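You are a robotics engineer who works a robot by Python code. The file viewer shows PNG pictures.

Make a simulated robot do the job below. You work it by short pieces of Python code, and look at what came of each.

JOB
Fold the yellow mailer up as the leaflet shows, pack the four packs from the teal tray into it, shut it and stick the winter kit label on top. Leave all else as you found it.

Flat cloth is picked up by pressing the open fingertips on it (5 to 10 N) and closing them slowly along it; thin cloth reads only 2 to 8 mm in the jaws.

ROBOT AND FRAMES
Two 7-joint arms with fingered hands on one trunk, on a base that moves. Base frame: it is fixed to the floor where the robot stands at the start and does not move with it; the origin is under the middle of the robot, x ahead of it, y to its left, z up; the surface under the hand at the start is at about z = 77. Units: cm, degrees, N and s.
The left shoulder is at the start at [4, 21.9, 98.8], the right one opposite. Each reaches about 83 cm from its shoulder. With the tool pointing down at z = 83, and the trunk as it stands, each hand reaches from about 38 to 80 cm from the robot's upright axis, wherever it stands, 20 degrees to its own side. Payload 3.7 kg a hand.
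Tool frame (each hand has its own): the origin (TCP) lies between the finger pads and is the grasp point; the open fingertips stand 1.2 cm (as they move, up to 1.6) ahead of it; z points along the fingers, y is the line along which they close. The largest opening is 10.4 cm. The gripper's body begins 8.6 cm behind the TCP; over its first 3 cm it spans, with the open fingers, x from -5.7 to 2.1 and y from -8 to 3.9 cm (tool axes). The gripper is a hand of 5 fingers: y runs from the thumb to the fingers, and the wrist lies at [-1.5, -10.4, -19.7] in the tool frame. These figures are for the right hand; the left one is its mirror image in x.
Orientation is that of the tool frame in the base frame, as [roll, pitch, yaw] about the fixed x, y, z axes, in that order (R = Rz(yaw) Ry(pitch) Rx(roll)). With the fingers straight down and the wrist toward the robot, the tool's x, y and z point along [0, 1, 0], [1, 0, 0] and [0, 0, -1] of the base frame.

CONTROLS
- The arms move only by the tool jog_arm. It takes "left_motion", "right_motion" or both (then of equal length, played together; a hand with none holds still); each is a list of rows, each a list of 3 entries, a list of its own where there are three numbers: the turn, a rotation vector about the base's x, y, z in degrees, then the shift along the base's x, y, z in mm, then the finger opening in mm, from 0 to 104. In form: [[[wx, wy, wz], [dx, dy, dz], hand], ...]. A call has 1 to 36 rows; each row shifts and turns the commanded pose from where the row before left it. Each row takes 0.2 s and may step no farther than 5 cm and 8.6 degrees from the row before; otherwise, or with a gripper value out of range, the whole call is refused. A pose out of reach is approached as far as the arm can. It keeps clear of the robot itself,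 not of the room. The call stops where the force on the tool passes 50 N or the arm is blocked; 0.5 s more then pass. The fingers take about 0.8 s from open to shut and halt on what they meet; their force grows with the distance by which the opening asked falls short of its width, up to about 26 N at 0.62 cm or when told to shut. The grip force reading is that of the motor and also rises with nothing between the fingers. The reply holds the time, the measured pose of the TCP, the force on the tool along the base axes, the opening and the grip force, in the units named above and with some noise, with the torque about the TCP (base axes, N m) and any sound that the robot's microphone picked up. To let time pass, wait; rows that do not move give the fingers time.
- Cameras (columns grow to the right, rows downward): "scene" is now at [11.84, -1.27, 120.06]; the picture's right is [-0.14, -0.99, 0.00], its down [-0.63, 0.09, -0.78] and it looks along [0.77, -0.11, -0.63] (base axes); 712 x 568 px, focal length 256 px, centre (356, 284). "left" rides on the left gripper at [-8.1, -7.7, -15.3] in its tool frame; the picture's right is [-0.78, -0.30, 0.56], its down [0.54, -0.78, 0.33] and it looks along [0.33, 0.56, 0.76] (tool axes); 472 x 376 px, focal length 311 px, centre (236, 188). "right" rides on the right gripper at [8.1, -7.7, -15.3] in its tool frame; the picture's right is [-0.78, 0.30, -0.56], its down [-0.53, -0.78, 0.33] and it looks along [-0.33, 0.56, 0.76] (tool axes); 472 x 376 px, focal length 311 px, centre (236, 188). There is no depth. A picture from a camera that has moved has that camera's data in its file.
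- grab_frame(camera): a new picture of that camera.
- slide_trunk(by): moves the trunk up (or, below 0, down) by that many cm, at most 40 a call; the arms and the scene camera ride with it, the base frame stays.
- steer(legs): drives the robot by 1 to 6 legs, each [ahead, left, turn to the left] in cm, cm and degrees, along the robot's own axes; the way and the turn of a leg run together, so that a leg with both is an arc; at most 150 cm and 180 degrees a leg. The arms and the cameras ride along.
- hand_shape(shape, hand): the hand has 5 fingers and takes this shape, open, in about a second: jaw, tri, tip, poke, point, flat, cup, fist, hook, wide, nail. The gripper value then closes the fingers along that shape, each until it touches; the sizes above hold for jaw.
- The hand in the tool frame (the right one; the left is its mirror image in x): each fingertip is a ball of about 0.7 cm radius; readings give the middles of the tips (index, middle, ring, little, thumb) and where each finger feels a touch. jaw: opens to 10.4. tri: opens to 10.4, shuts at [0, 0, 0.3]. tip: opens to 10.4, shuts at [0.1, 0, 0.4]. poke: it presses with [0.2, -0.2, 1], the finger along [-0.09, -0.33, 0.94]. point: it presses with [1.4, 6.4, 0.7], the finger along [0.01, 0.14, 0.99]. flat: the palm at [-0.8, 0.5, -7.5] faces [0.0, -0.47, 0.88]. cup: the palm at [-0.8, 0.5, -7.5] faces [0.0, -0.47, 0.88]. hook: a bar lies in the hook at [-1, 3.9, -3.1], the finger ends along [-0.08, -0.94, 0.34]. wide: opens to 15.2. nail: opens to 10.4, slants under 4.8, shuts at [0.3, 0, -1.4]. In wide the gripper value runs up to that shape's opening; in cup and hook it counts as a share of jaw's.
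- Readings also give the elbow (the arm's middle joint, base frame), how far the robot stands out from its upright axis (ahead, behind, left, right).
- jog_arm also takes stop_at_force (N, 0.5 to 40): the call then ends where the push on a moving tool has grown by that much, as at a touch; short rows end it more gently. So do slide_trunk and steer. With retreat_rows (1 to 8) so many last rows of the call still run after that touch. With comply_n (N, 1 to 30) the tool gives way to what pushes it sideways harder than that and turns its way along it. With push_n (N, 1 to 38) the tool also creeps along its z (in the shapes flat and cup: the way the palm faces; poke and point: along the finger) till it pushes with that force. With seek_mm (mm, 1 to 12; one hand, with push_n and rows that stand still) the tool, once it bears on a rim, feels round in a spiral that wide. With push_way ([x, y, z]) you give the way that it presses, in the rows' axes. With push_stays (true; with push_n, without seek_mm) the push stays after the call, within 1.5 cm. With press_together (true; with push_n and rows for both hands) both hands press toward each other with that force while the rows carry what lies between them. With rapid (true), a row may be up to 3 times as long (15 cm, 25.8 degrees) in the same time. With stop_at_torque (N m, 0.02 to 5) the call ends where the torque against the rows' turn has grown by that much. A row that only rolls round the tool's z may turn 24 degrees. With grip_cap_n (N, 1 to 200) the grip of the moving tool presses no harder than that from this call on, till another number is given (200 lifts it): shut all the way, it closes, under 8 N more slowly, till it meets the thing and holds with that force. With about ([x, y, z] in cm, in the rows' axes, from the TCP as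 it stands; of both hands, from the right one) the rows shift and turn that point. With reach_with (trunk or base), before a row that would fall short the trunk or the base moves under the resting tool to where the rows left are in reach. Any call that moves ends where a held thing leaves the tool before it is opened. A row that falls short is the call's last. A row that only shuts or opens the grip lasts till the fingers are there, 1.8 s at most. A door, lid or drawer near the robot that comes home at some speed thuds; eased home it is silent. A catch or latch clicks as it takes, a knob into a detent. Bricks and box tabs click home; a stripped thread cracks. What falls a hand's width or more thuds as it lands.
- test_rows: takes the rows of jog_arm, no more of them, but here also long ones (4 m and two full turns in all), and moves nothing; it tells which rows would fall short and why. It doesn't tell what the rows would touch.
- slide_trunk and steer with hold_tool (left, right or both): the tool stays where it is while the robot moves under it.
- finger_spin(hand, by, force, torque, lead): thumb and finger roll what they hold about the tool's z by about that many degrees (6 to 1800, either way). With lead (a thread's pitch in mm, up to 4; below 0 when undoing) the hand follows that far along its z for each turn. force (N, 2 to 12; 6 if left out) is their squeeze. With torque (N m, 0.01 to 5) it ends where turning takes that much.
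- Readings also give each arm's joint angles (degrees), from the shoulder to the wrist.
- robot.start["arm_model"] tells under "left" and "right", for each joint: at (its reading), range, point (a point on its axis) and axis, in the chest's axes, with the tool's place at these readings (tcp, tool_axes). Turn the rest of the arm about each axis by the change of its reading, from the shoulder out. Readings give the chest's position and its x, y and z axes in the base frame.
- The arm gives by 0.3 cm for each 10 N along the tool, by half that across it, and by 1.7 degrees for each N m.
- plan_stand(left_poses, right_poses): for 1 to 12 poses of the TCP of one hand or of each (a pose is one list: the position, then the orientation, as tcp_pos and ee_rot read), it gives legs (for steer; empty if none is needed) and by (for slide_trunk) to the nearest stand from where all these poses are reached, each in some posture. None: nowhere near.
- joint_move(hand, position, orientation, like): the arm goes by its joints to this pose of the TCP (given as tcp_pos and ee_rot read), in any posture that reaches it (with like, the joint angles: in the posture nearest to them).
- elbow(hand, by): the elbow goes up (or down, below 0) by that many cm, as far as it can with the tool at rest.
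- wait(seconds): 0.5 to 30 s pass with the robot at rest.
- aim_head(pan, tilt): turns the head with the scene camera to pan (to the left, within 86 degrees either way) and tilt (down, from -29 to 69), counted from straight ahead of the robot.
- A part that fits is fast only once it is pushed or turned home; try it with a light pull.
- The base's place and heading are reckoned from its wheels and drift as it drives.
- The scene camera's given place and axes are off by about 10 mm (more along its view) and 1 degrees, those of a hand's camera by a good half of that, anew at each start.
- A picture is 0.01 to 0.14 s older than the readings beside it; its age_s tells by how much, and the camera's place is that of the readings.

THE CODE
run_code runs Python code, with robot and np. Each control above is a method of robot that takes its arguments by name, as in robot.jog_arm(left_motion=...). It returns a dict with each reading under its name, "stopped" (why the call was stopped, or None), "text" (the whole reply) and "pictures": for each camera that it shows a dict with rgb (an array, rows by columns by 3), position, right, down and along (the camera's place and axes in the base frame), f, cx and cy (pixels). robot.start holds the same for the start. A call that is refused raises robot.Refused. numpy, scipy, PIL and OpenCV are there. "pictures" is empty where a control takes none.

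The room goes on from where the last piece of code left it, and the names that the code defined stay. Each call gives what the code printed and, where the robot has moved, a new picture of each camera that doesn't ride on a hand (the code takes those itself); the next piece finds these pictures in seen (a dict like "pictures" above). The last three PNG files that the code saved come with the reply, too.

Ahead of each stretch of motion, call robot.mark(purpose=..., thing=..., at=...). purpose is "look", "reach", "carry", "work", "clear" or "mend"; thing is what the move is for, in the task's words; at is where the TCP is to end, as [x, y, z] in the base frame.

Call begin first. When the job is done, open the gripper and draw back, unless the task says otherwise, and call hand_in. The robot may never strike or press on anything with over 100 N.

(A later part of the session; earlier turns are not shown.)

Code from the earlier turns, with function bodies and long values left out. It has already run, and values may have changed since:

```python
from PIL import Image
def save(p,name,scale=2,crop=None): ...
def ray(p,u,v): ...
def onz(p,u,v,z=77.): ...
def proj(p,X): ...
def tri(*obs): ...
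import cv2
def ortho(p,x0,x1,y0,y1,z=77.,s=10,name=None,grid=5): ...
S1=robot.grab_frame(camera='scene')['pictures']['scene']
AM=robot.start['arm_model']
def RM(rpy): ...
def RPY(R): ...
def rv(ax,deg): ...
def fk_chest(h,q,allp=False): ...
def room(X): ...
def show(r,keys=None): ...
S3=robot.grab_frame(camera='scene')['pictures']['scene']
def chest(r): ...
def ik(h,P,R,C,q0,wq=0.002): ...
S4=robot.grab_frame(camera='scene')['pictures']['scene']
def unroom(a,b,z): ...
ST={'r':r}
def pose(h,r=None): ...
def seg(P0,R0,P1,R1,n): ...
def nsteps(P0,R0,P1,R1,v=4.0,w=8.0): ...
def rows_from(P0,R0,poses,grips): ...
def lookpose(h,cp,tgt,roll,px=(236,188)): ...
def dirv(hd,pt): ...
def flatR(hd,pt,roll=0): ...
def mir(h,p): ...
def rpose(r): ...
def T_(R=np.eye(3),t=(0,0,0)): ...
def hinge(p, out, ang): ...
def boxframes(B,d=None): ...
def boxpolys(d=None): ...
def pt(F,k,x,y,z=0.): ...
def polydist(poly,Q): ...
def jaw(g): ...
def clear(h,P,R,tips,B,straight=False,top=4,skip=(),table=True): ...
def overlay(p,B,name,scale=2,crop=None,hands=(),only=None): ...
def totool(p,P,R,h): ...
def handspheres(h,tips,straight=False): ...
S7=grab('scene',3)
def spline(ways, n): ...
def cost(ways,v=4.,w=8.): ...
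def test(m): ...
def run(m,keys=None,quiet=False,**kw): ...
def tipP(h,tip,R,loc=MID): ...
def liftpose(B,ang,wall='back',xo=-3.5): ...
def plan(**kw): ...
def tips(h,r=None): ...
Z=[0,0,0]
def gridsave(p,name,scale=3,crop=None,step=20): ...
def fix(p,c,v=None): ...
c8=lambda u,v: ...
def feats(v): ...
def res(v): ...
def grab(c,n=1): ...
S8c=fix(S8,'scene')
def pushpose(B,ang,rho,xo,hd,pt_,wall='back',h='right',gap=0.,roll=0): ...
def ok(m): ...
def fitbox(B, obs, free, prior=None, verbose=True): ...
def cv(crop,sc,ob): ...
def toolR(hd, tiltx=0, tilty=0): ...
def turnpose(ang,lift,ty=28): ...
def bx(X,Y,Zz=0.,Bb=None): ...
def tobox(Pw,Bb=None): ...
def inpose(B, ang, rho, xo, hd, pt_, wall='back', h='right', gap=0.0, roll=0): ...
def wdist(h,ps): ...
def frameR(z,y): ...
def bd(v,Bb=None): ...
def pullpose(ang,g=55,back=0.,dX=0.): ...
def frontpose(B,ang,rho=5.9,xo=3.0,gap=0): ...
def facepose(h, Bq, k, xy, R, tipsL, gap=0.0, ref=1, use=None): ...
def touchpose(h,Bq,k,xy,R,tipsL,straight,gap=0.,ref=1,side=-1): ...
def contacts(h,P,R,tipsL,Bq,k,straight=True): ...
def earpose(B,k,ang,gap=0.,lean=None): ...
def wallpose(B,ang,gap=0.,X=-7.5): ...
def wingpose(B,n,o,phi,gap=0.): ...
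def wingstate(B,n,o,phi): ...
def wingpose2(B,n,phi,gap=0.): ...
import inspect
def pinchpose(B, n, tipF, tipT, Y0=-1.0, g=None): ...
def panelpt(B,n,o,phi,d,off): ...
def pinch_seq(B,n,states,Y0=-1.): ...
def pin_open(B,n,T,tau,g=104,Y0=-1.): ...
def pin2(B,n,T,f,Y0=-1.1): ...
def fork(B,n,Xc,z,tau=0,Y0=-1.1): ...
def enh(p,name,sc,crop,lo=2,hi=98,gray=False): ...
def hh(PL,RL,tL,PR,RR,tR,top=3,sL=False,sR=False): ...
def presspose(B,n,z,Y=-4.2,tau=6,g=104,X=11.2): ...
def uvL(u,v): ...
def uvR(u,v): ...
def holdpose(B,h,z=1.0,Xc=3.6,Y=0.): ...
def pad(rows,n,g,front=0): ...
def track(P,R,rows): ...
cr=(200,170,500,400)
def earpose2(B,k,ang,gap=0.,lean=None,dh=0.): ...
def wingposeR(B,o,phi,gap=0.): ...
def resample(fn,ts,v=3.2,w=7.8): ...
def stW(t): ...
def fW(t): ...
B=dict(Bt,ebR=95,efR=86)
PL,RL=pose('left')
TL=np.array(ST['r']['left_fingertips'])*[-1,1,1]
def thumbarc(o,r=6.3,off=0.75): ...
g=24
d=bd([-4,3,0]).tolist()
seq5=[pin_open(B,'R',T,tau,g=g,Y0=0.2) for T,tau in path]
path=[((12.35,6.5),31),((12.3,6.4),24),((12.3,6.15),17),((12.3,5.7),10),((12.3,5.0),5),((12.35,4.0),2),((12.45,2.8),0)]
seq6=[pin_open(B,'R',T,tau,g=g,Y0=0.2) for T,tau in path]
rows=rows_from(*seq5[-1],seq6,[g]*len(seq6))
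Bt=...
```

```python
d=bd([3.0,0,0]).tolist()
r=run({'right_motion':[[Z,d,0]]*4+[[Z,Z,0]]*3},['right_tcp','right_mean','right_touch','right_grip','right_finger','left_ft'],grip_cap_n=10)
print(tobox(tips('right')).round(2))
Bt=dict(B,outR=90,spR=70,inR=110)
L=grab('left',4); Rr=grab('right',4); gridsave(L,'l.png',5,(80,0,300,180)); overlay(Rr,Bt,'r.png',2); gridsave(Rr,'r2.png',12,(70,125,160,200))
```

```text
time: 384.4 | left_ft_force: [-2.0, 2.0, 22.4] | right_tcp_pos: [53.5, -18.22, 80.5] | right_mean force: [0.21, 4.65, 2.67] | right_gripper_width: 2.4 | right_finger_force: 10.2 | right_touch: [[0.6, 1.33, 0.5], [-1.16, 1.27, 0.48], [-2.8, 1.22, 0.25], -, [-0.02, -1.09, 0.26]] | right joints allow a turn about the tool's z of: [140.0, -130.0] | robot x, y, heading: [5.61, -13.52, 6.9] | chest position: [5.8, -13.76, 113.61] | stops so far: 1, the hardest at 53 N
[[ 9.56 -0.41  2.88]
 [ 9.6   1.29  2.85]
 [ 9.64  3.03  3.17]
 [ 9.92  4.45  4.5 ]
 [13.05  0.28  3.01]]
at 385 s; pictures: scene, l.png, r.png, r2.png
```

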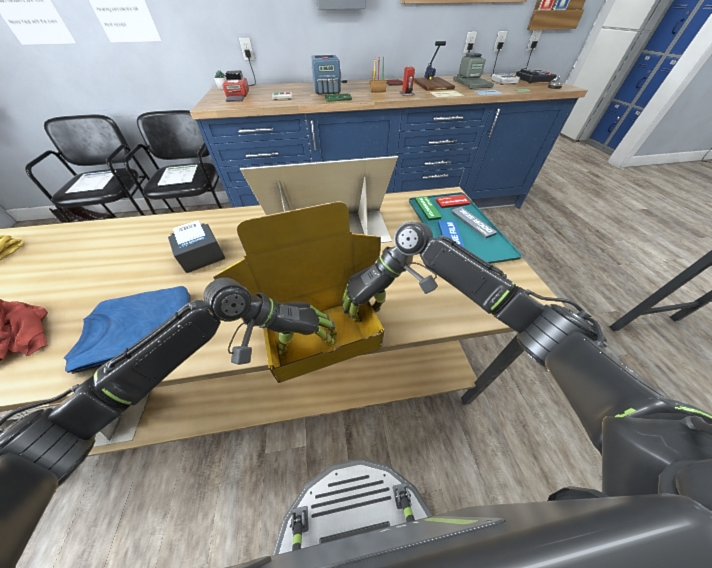

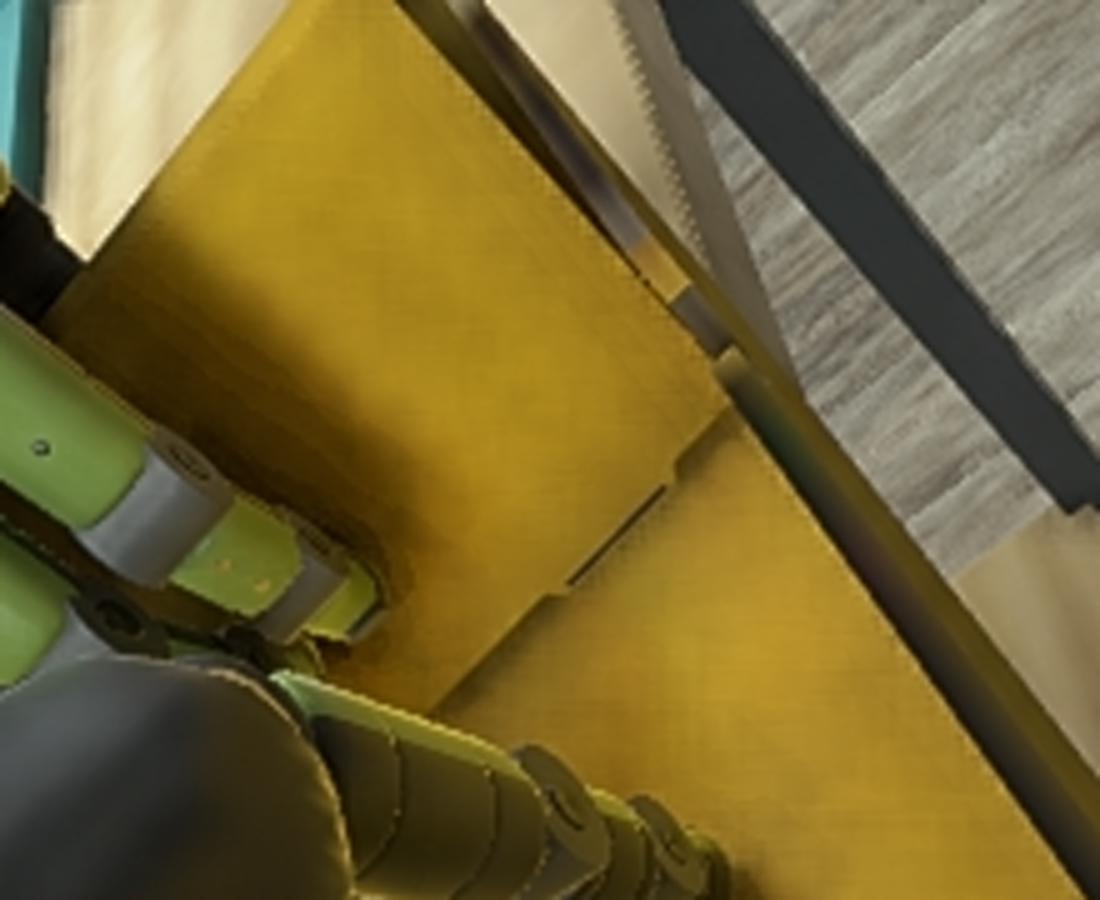

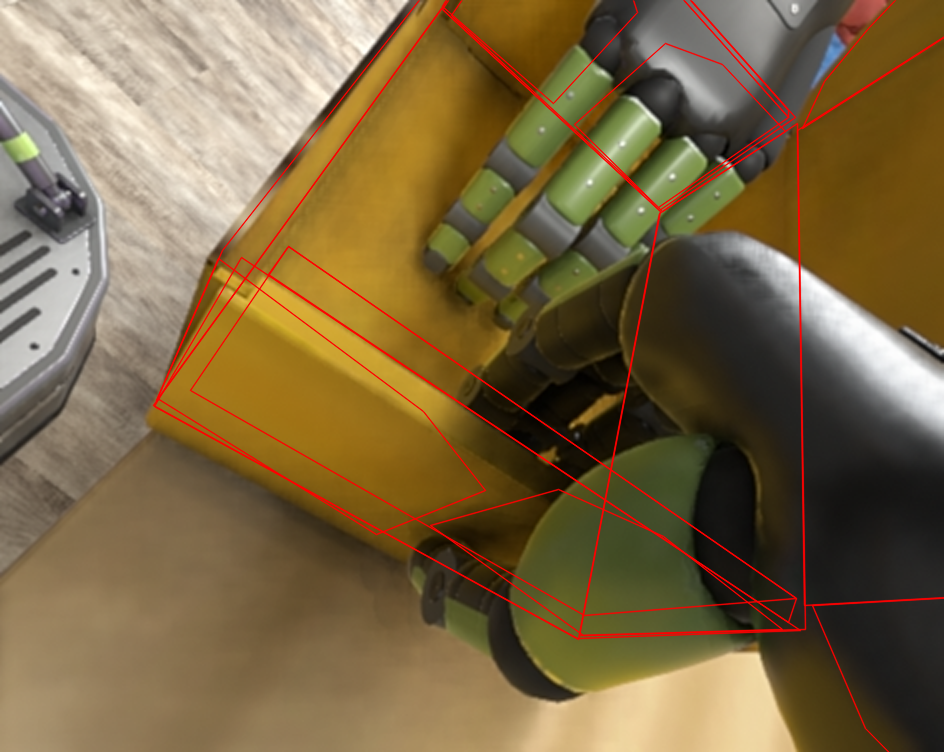

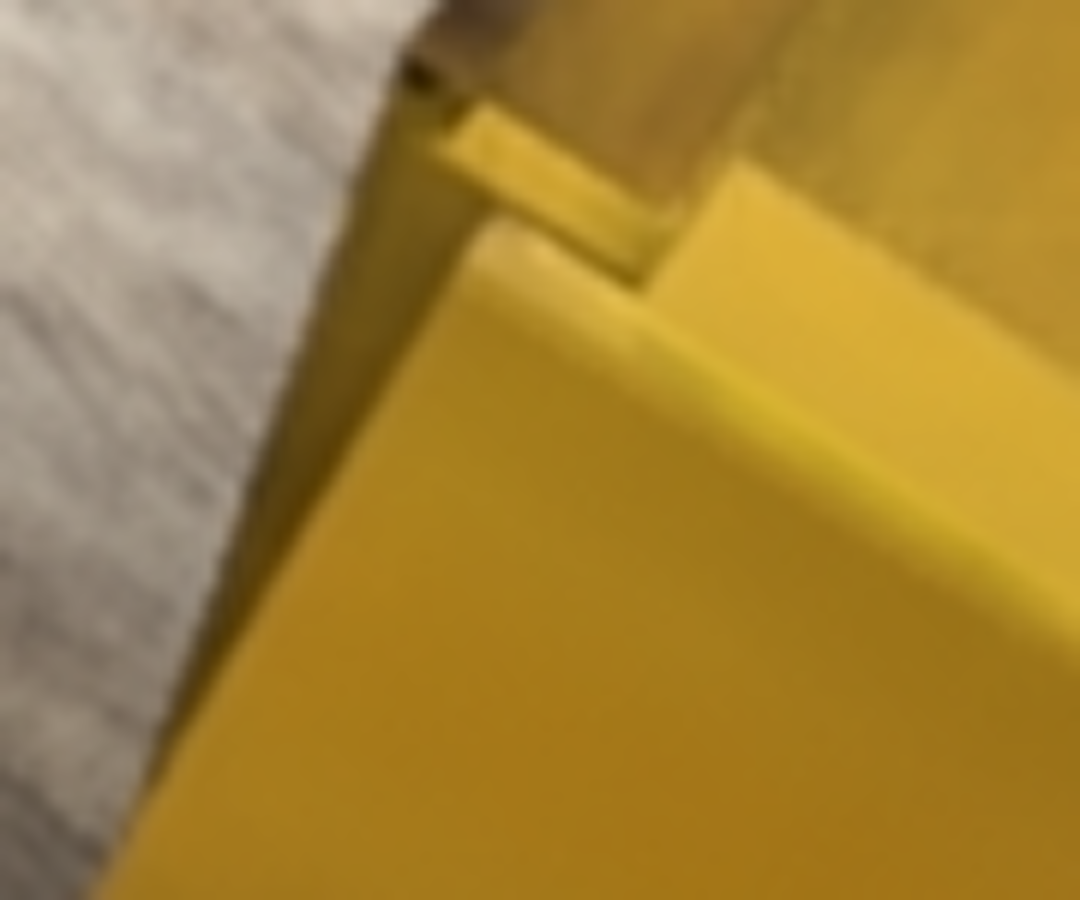

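```python
r=run({'right_motion':[[Z,Z,0]]*6},['right_tcp','right_mean','right_touch','right_grip','right_finger','left_ft'],grip_cap_n=200)
print(tobox(tips('right')).round(2))
L=grab('left',4); Rr=grab('right',4); gridsave(L,'l.png',5,(80,0,300,180)); gridsave(Rr,'r2.png',12,(70,125,160,200))
```

```text
time: 386.9 | left_ft_force: [-1.3, -1.0, 22.0] | right_tcp_pos: [53.48, -18.33, 80.45] | right_mean force: [0.94, 2.8, 3.43] | right_gripper_width: 1.84 | right_finger_force: 26.4 | right_touch: [[0.45, 1.14, 0.39], [-1.16, 1.09, 0.47], [-2.69, 1.05, 0.0], -, [0.07, -1.02, 0.21]] | right joints allow a turn about the tool's z of: [140.0, -130.0] | robot x, y, heading: [5.61, -13.53, 6.8] | chest position: [5.83, -13.83, 113.66] | stops so far: 1, the hardest at 53 N
[[10.04 -0.36  2.89]
 [ 9.92  1.3   2.88]
 [ 9.94  2.95  3.32]
 [10.11  4.42  4.44]
 [12.94  0.27  3.  ]]
at 388 s; pictures: scene, l.png, r2.png
```

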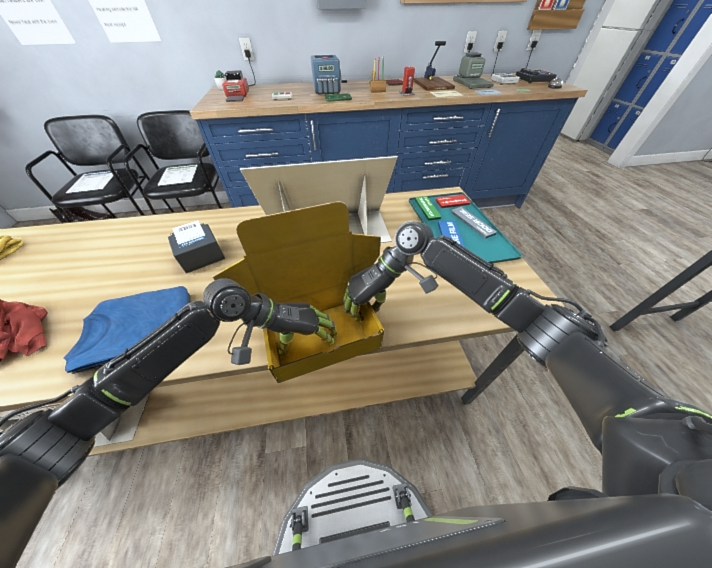

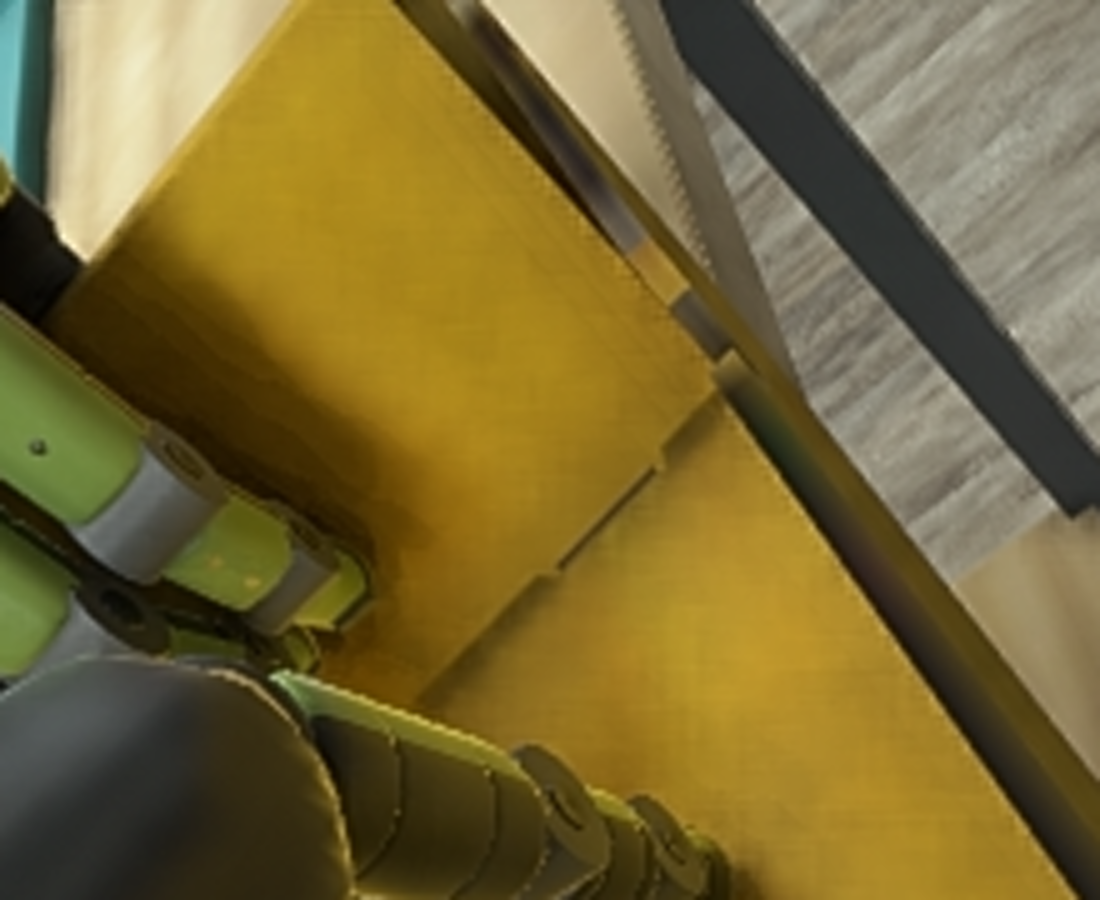

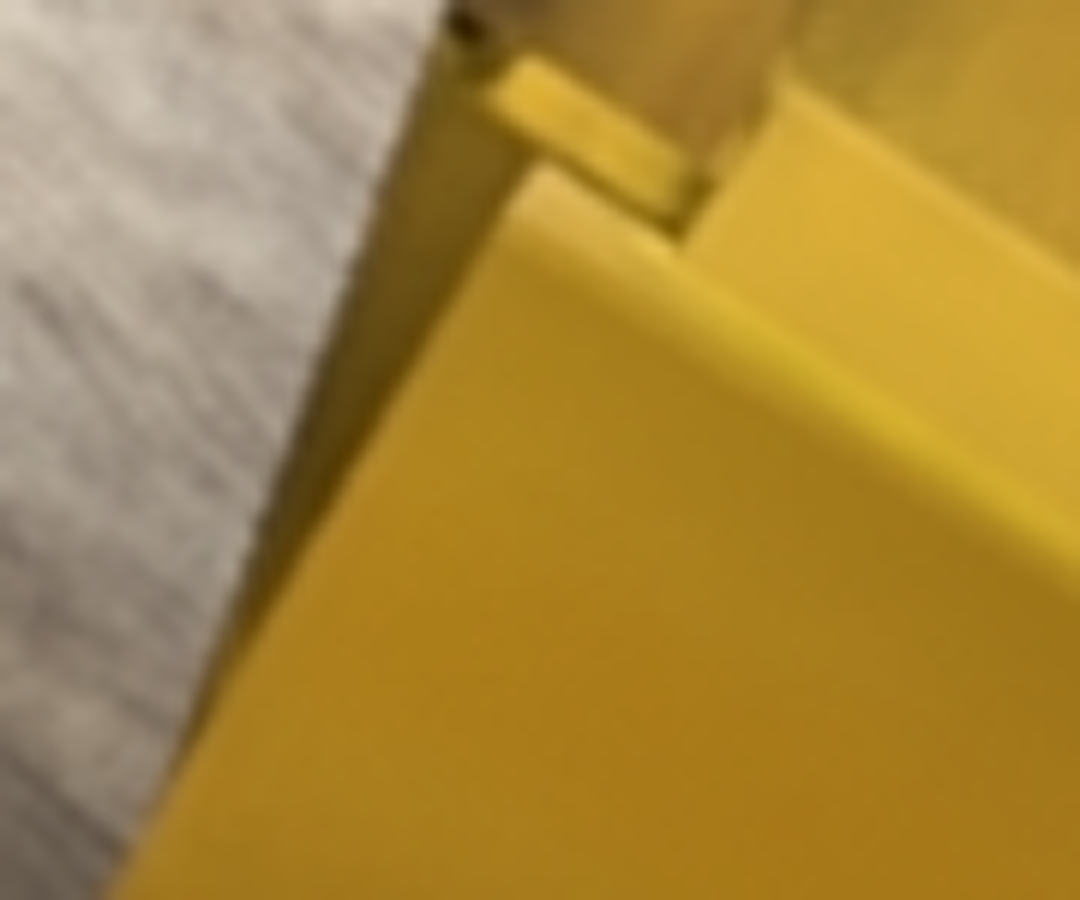

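```python
d=bd([2.5,0,0]).tolist()
r=run({'right_motion':[[Z,d,0]]*2+[[Z,Z,0]]*3},['right_tcp','right_mean','right_touch','right_grip','right_finger','left_ft'],stop_at_force=15)
print(tobox(tips('right')).round(2), r['right_fingertips'])
L=grab('left',4); Rr=grab('right',4); S=grab('scene',4); gridsave(L,'l.png',5,(80,0,300,180)); gridsave(Rr,'r2.png',12,(70,110,160,185)); gridsave(S,'s.png',9,(300,255,430,365))
```

```text
time: 391.6 | left_ft_force: [-0.5, -0.3, 21.8] | right_tcp_pos: [53.71, -18.88, 80.52] | right_mean force: [-0.13, 1.02, 0.94] | right_gripper_width: 0.81 | right_finger_force: 26.0 | right_touch: [[0.76, 0.44, 0.25], [-1.18, 0.59, 0.29], [-2.66, 0.58, -0.11], [-4.31, 0.63, -1.18], [0.15, -0.43, 0.24]] | right joints allow a turn about the tool's z of: [140.0, -120.0] | robot x, y, heading: [5.61, -13.53, 6.8] | chest position: [5.8, -13.7, 113.7] | stops so far: 1, the hardest at 53 N
[[11.08 -0.52  2.96]
 [11.02  1.39  2.96]
 [10.98  2.92  3.36]
 [11.02  4.41  4.48]
 [12.96  0.2   3.12]] [[0.79, 0.99, 0.31], [-1.12, 1.05, 0.32], [-2.65, 1.1, -0.07], [-4.15, 1.07, -1.19], [0.06, -0.89, 0.15]]
at 393 s; pictures: scene, l.png, r2.png, s.png
```

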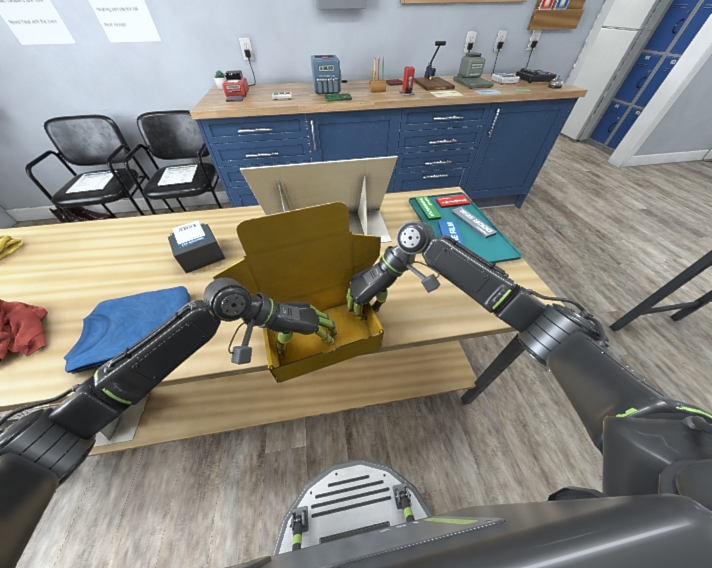

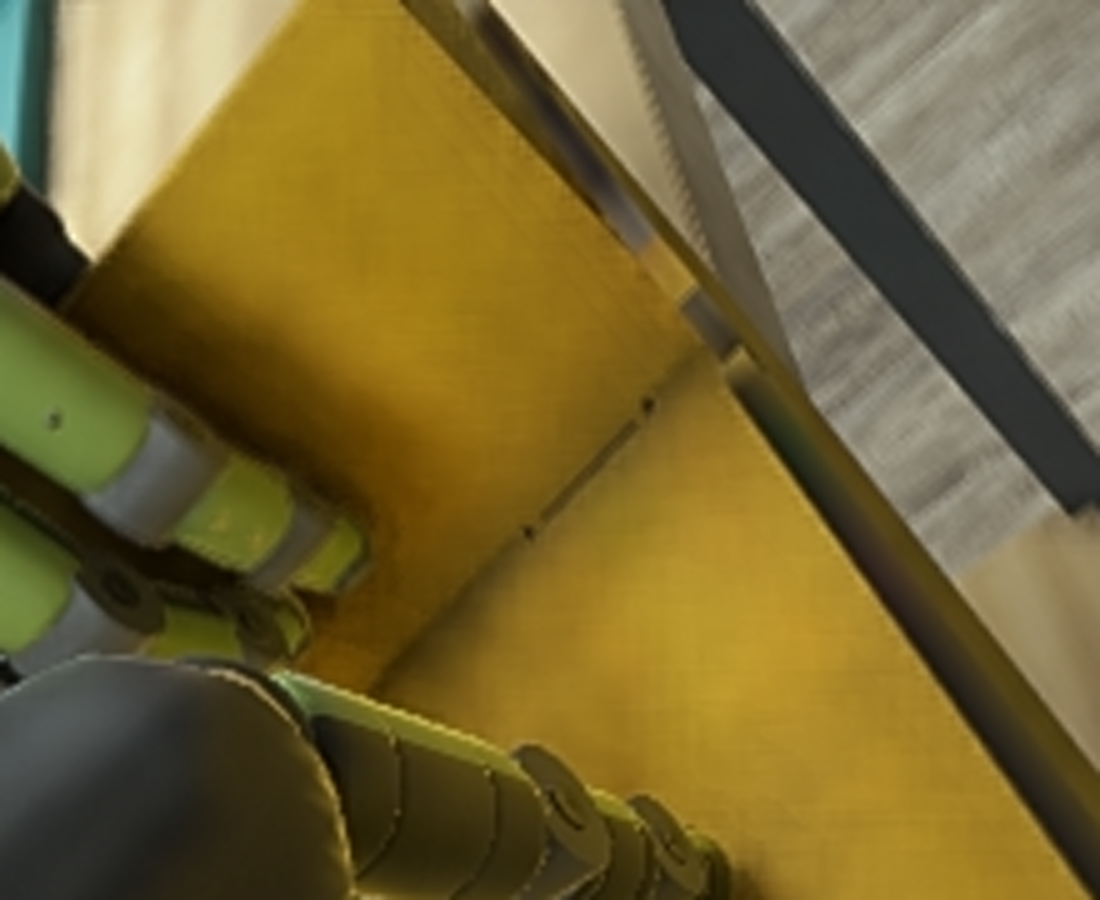

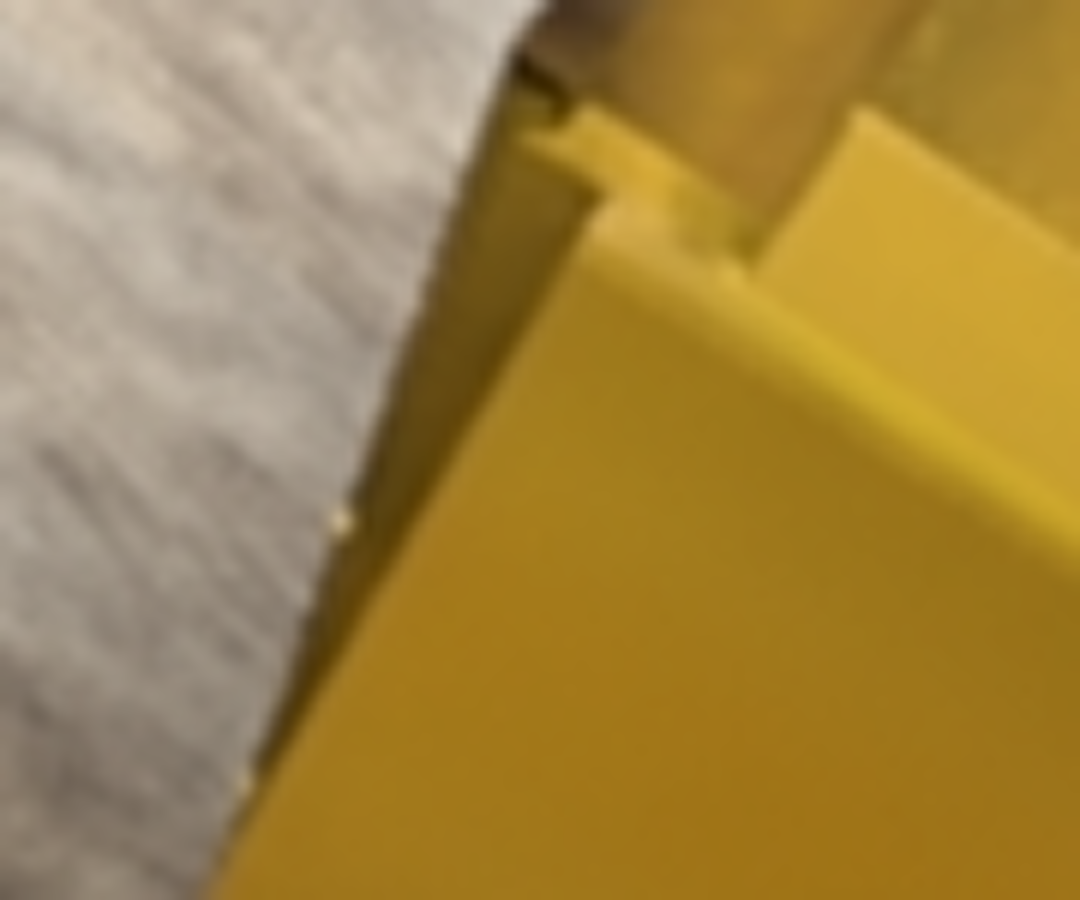

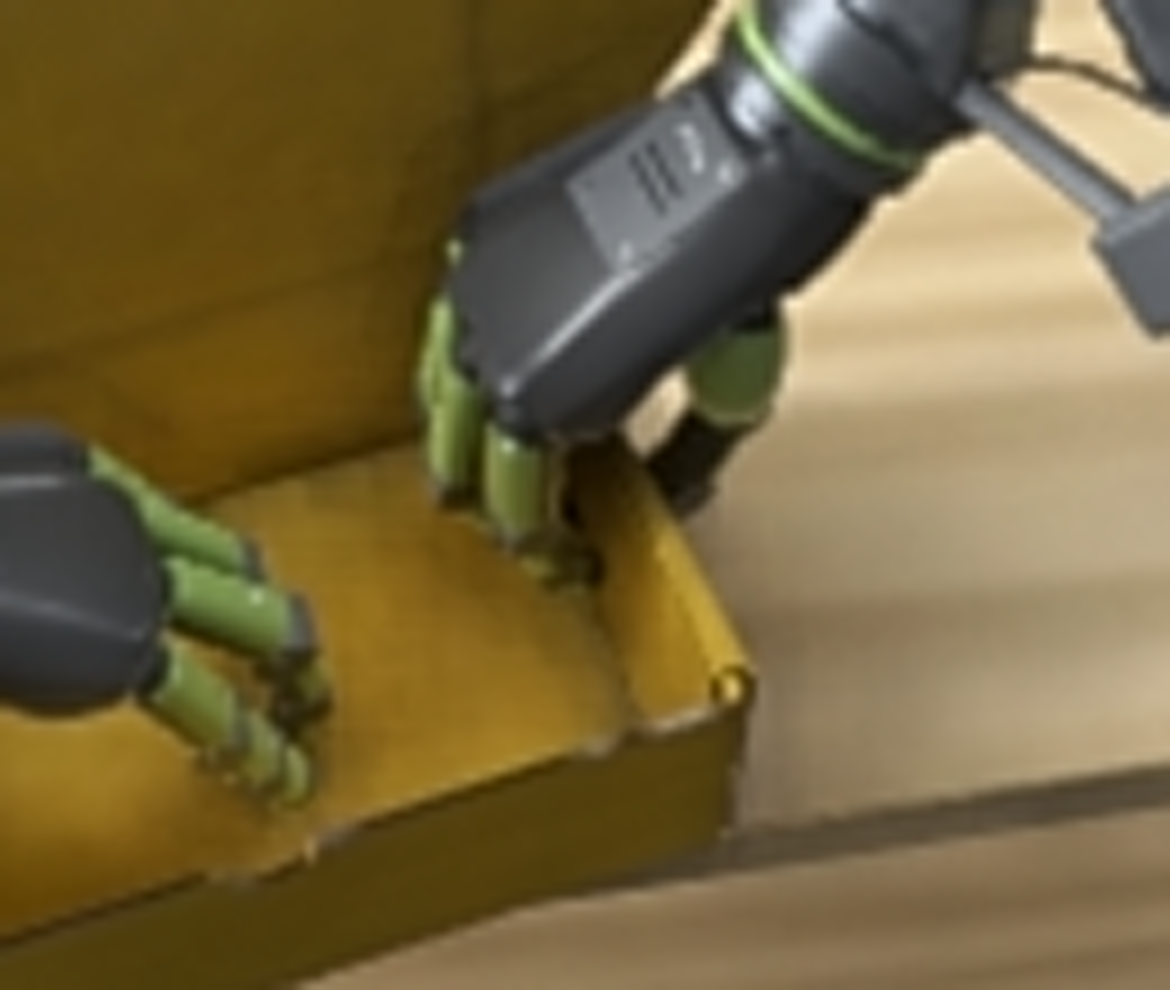

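```python
B=dict(B,outR=90,spR=62,inR=118,ebR=90,efR=90)
r=run({'right_motion':[[Z,Z,0]]},quiet=True,grip_cap_n=9)
robot.mark(purpose='reach',thing='top of the right side wall',at=presspose(B,'R',10.2,X=11.6)[0].round(1).tolist())
r=run({'left_motion':[[Z,[0,0,38],104]]},['left_tcp','right_ft','right_grip','right_finger'])
PR,RR=pose('right')
way=[(bx(-2.5,-2.0,10.8),toolR(B['yaw']+12,2)),(bx(4.5,-8.5,12.0),toolR(B['yaw']+65,5)),presspose(B,'R',10.3,X=11.6)]
m,ps=plan(left=way,gl=104)
worst=min((hh(P,R,jaw(104),PR,RR,jaw(8),top=1)[0] for P,R in ps['left'])); w2=min(clear('left',P,R,jaw(104),B,top=1)[0] for P,R in ps['left']); print(worst,w2,wdist('left',ps['left']))
if ok(m) and worst[0]>0.5 and w2[0]>0.3:
    r=run(m,['left_tcp','right_ft','left_ft','left_joint','right_grip'])
    print(tobox(tips('left')).round(2),tobox(tips('right')).round(2))
    L=grab('left',6); Rr=grab('right',6)
    overlay(L,B,'l.png',2); gridsave(Rr,'r.png',12,(70,100,160,175)); gridsave(L,'l2.png',10,(180,160,300,275))
```

```text
time: 396.8 | left_tcp_pos: [47.53, -4.06, 80.91] | right_ft_force: [0.6, 1.5, 3.2] | right_gripper_width: 0.76 | right_finger_force: 8.9 | left joints allow a turn about the tool's z of: [160.0, -120.0] | robot x, y, heading: [5.61, -13.53, 6.8] | chest position: [5.94, -13.68, 113.63] | heard: click, click | stops so far: 1, the hardest at 53 N
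(1.2, 'mid', 'palm') (1.1, 'inL', 'thtip') [39. 38. 36. 35. 33. 31. 30. 30. 31. 32. 35. 38. 42.]
time: 400.1 | left_tcp_pos: [43.65, -22.42, 87.45] | left_ft_force: [0.4, -0.3, -0.4] | left_joint angles: [71.8, -10.6, -91.9, 102.4, 32.8, -115.7, 111.1] | right_ft_force: [-0.8, -0.7, 3.9] | right_gripper_width: 0.75 | left joints allow a turn about the tool's z of: [220.0, -40.0] | robot x, y, heading: [5.61, -13.53, 6.9] | chest position: [5.97, -13.93, 113.5] | stops so far: 1, the hardest at 53 N
[[ 13.14  -4.62  10.52]
 [ 11.52  -4.46  10.45]
 [  9.83  -4.59  10.82]
 [  8.44  -5.04  12.73]
 [ 12.64 -16.28   9.41]] [[11.14 -0.52  2.86]
 [11.12  1.31  2.89]
 [11.17  2.9   3.38]
 [11.17  4.4   4.44]
 [13.11  0.26  2.99]]
at 402 s; pictures: scene, l.png, r.png, l2.png
```

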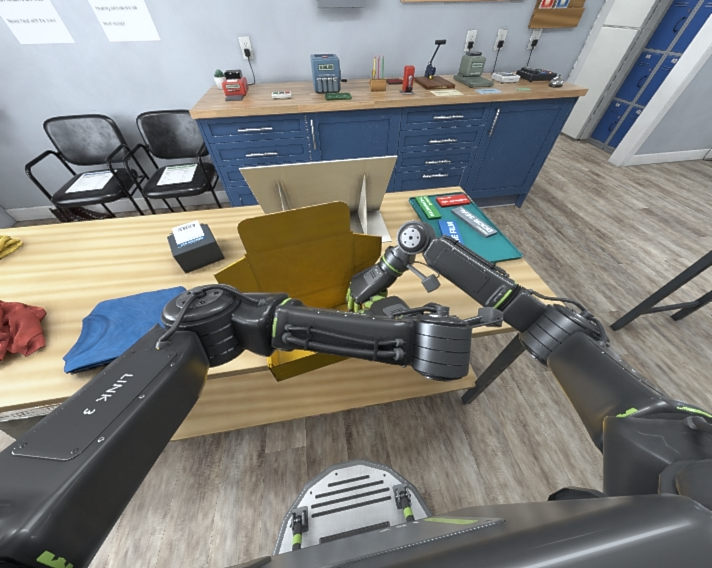

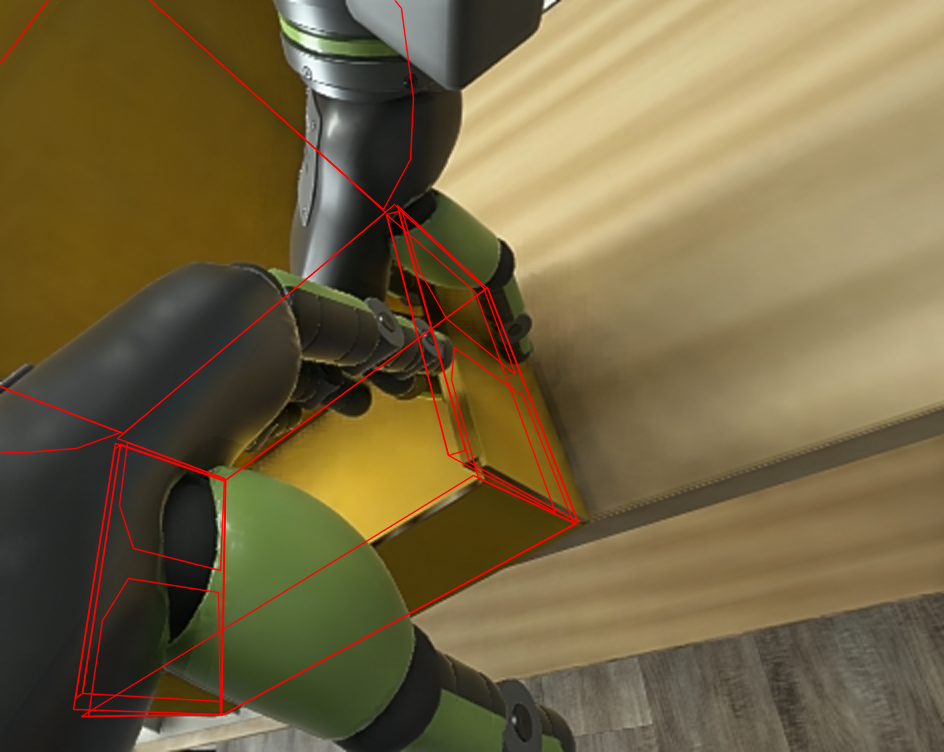

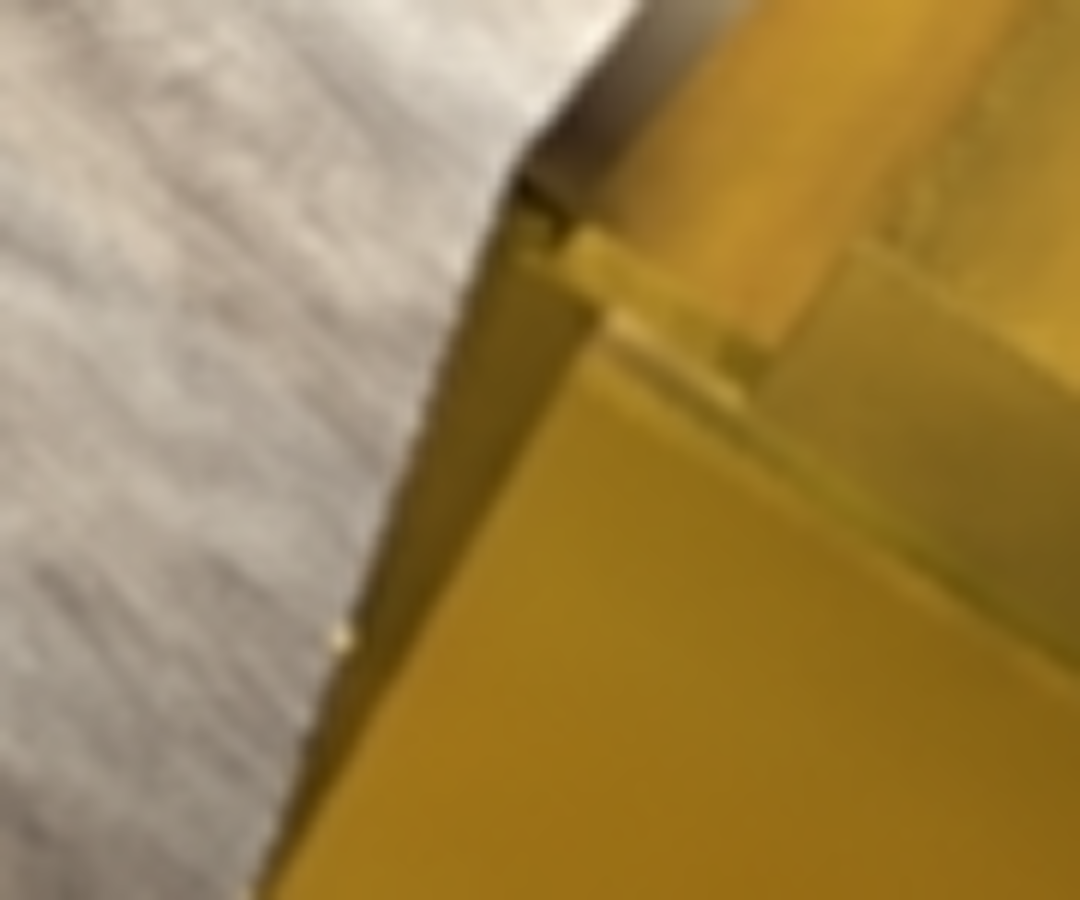

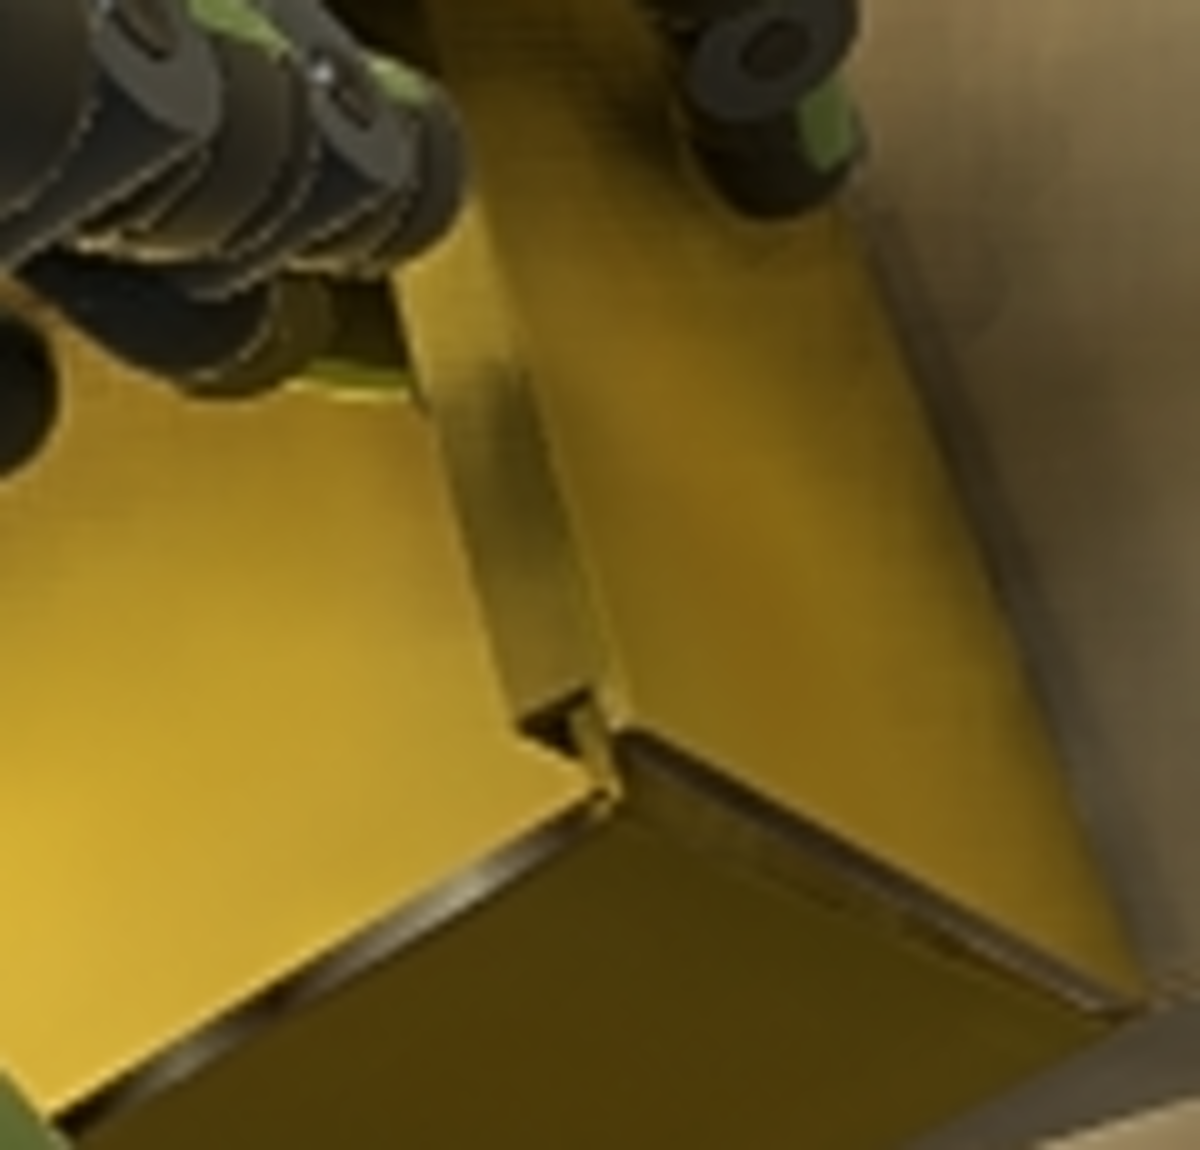

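```python
B=dict(B,spR=90,inR=90)
pics={k:v for k,v in globals().items() if isinstance(v,dict) and 'rgb' in v and 'position' in v}
for k,v in pics.items():
    if np.asarray(v['rgb']).shape[1]==712: print(k,np.round(v['position'],1),np.round(v['along'],2))
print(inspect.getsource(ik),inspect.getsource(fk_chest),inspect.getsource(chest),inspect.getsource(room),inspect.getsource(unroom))
print(AM['right']['range'],AM['right']['point'])
```

```text
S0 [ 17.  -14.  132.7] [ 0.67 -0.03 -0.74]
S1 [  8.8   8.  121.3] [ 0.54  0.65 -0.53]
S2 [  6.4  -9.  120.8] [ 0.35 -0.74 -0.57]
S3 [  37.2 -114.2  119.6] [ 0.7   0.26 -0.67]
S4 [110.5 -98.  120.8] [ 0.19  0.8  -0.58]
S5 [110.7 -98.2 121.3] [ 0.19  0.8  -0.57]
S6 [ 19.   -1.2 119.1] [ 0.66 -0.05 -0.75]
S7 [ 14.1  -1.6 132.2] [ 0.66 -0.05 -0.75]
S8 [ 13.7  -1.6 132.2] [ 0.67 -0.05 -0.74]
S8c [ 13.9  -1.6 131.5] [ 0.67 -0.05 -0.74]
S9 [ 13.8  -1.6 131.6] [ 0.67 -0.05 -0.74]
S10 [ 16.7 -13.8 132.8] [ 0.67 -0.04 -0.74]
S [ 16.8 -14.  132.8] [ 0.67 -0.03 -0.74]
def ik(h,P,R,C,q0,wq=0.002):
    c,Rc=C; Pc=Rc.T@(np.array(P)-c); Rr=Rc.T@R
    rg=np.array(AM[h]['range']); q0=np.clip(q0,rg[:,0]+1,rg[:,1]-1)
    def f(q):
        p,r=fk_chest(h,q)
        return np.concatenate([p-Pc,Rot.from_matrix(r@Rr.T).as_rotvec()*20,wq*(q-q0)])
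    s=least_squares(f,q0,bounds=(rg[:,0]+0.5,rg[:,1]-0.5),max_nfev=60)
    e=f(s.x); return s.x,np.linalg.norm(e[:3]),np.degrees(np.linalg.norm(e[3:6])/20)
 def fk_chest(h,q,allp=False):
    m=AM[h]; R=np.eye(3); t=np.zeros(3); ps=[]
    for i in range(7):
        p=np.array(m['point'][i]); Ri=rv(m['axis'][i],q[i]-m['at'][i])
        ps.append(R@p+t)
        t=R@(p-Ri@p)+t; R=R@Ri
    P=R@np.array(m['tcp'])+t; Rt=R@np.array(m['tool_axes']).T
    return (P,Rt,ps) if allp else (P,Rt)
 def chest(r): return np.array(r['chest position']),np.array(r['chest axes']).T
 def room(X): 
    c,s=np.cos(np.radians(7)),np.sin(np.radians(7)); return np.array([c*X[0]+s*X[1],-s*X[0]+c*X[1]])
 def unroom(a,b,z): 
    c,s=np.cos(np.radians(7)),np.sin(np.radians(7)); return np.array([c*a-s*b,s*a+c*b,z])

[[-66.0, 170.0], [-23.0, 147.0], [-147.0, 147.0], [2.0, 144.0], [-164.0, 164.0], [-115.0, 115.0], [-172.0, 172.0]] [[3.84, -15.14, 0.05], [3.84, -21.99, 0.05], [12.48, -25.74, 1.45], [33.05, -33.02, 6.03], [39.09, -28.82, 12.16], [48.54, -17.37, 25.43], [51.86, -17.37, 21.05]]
at 402 s; pictures: none, as the robot has not moved
```

```python
def sheet(items,name,sc):
    ims=[]
    for p,c in items:
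        u,v=proj(p,c).round().astype(int); w=60
        im=np.asarray(p['rgb']).astype(np.uint8); im=cv2.copyMakeBorder(im,300,300,300,300,cv2.BORDER_CONSTANT)
        u=int(np.clip(u,-200,900)); v=int(np.clip(v,-200,760))
        ims.append(cv2.resize(im[300+v-45:300+v+45,300+u-w:300+u+w],None,fx=sc,fy=sc,interpolation=cv2.INTER_CUBIC))
    rows=[np.hstack(ims[i:i+2]) for i in range(0,len(ims),2)]
    Image.fromarray(np.vstack(rows)).save(name)
ct=unroom(88,-66,78); cl=unroom(82,21,84)
sheet([(S3,ct),(S4,ct),(S7,ct),(S8c,ct)],'a.png',5)
sheet([(S1,cl),(S4,cl),(S7,cl),(S,cl)],'b.png',5)
```

```text
at 402 s; pictures: a.png, b.png
```

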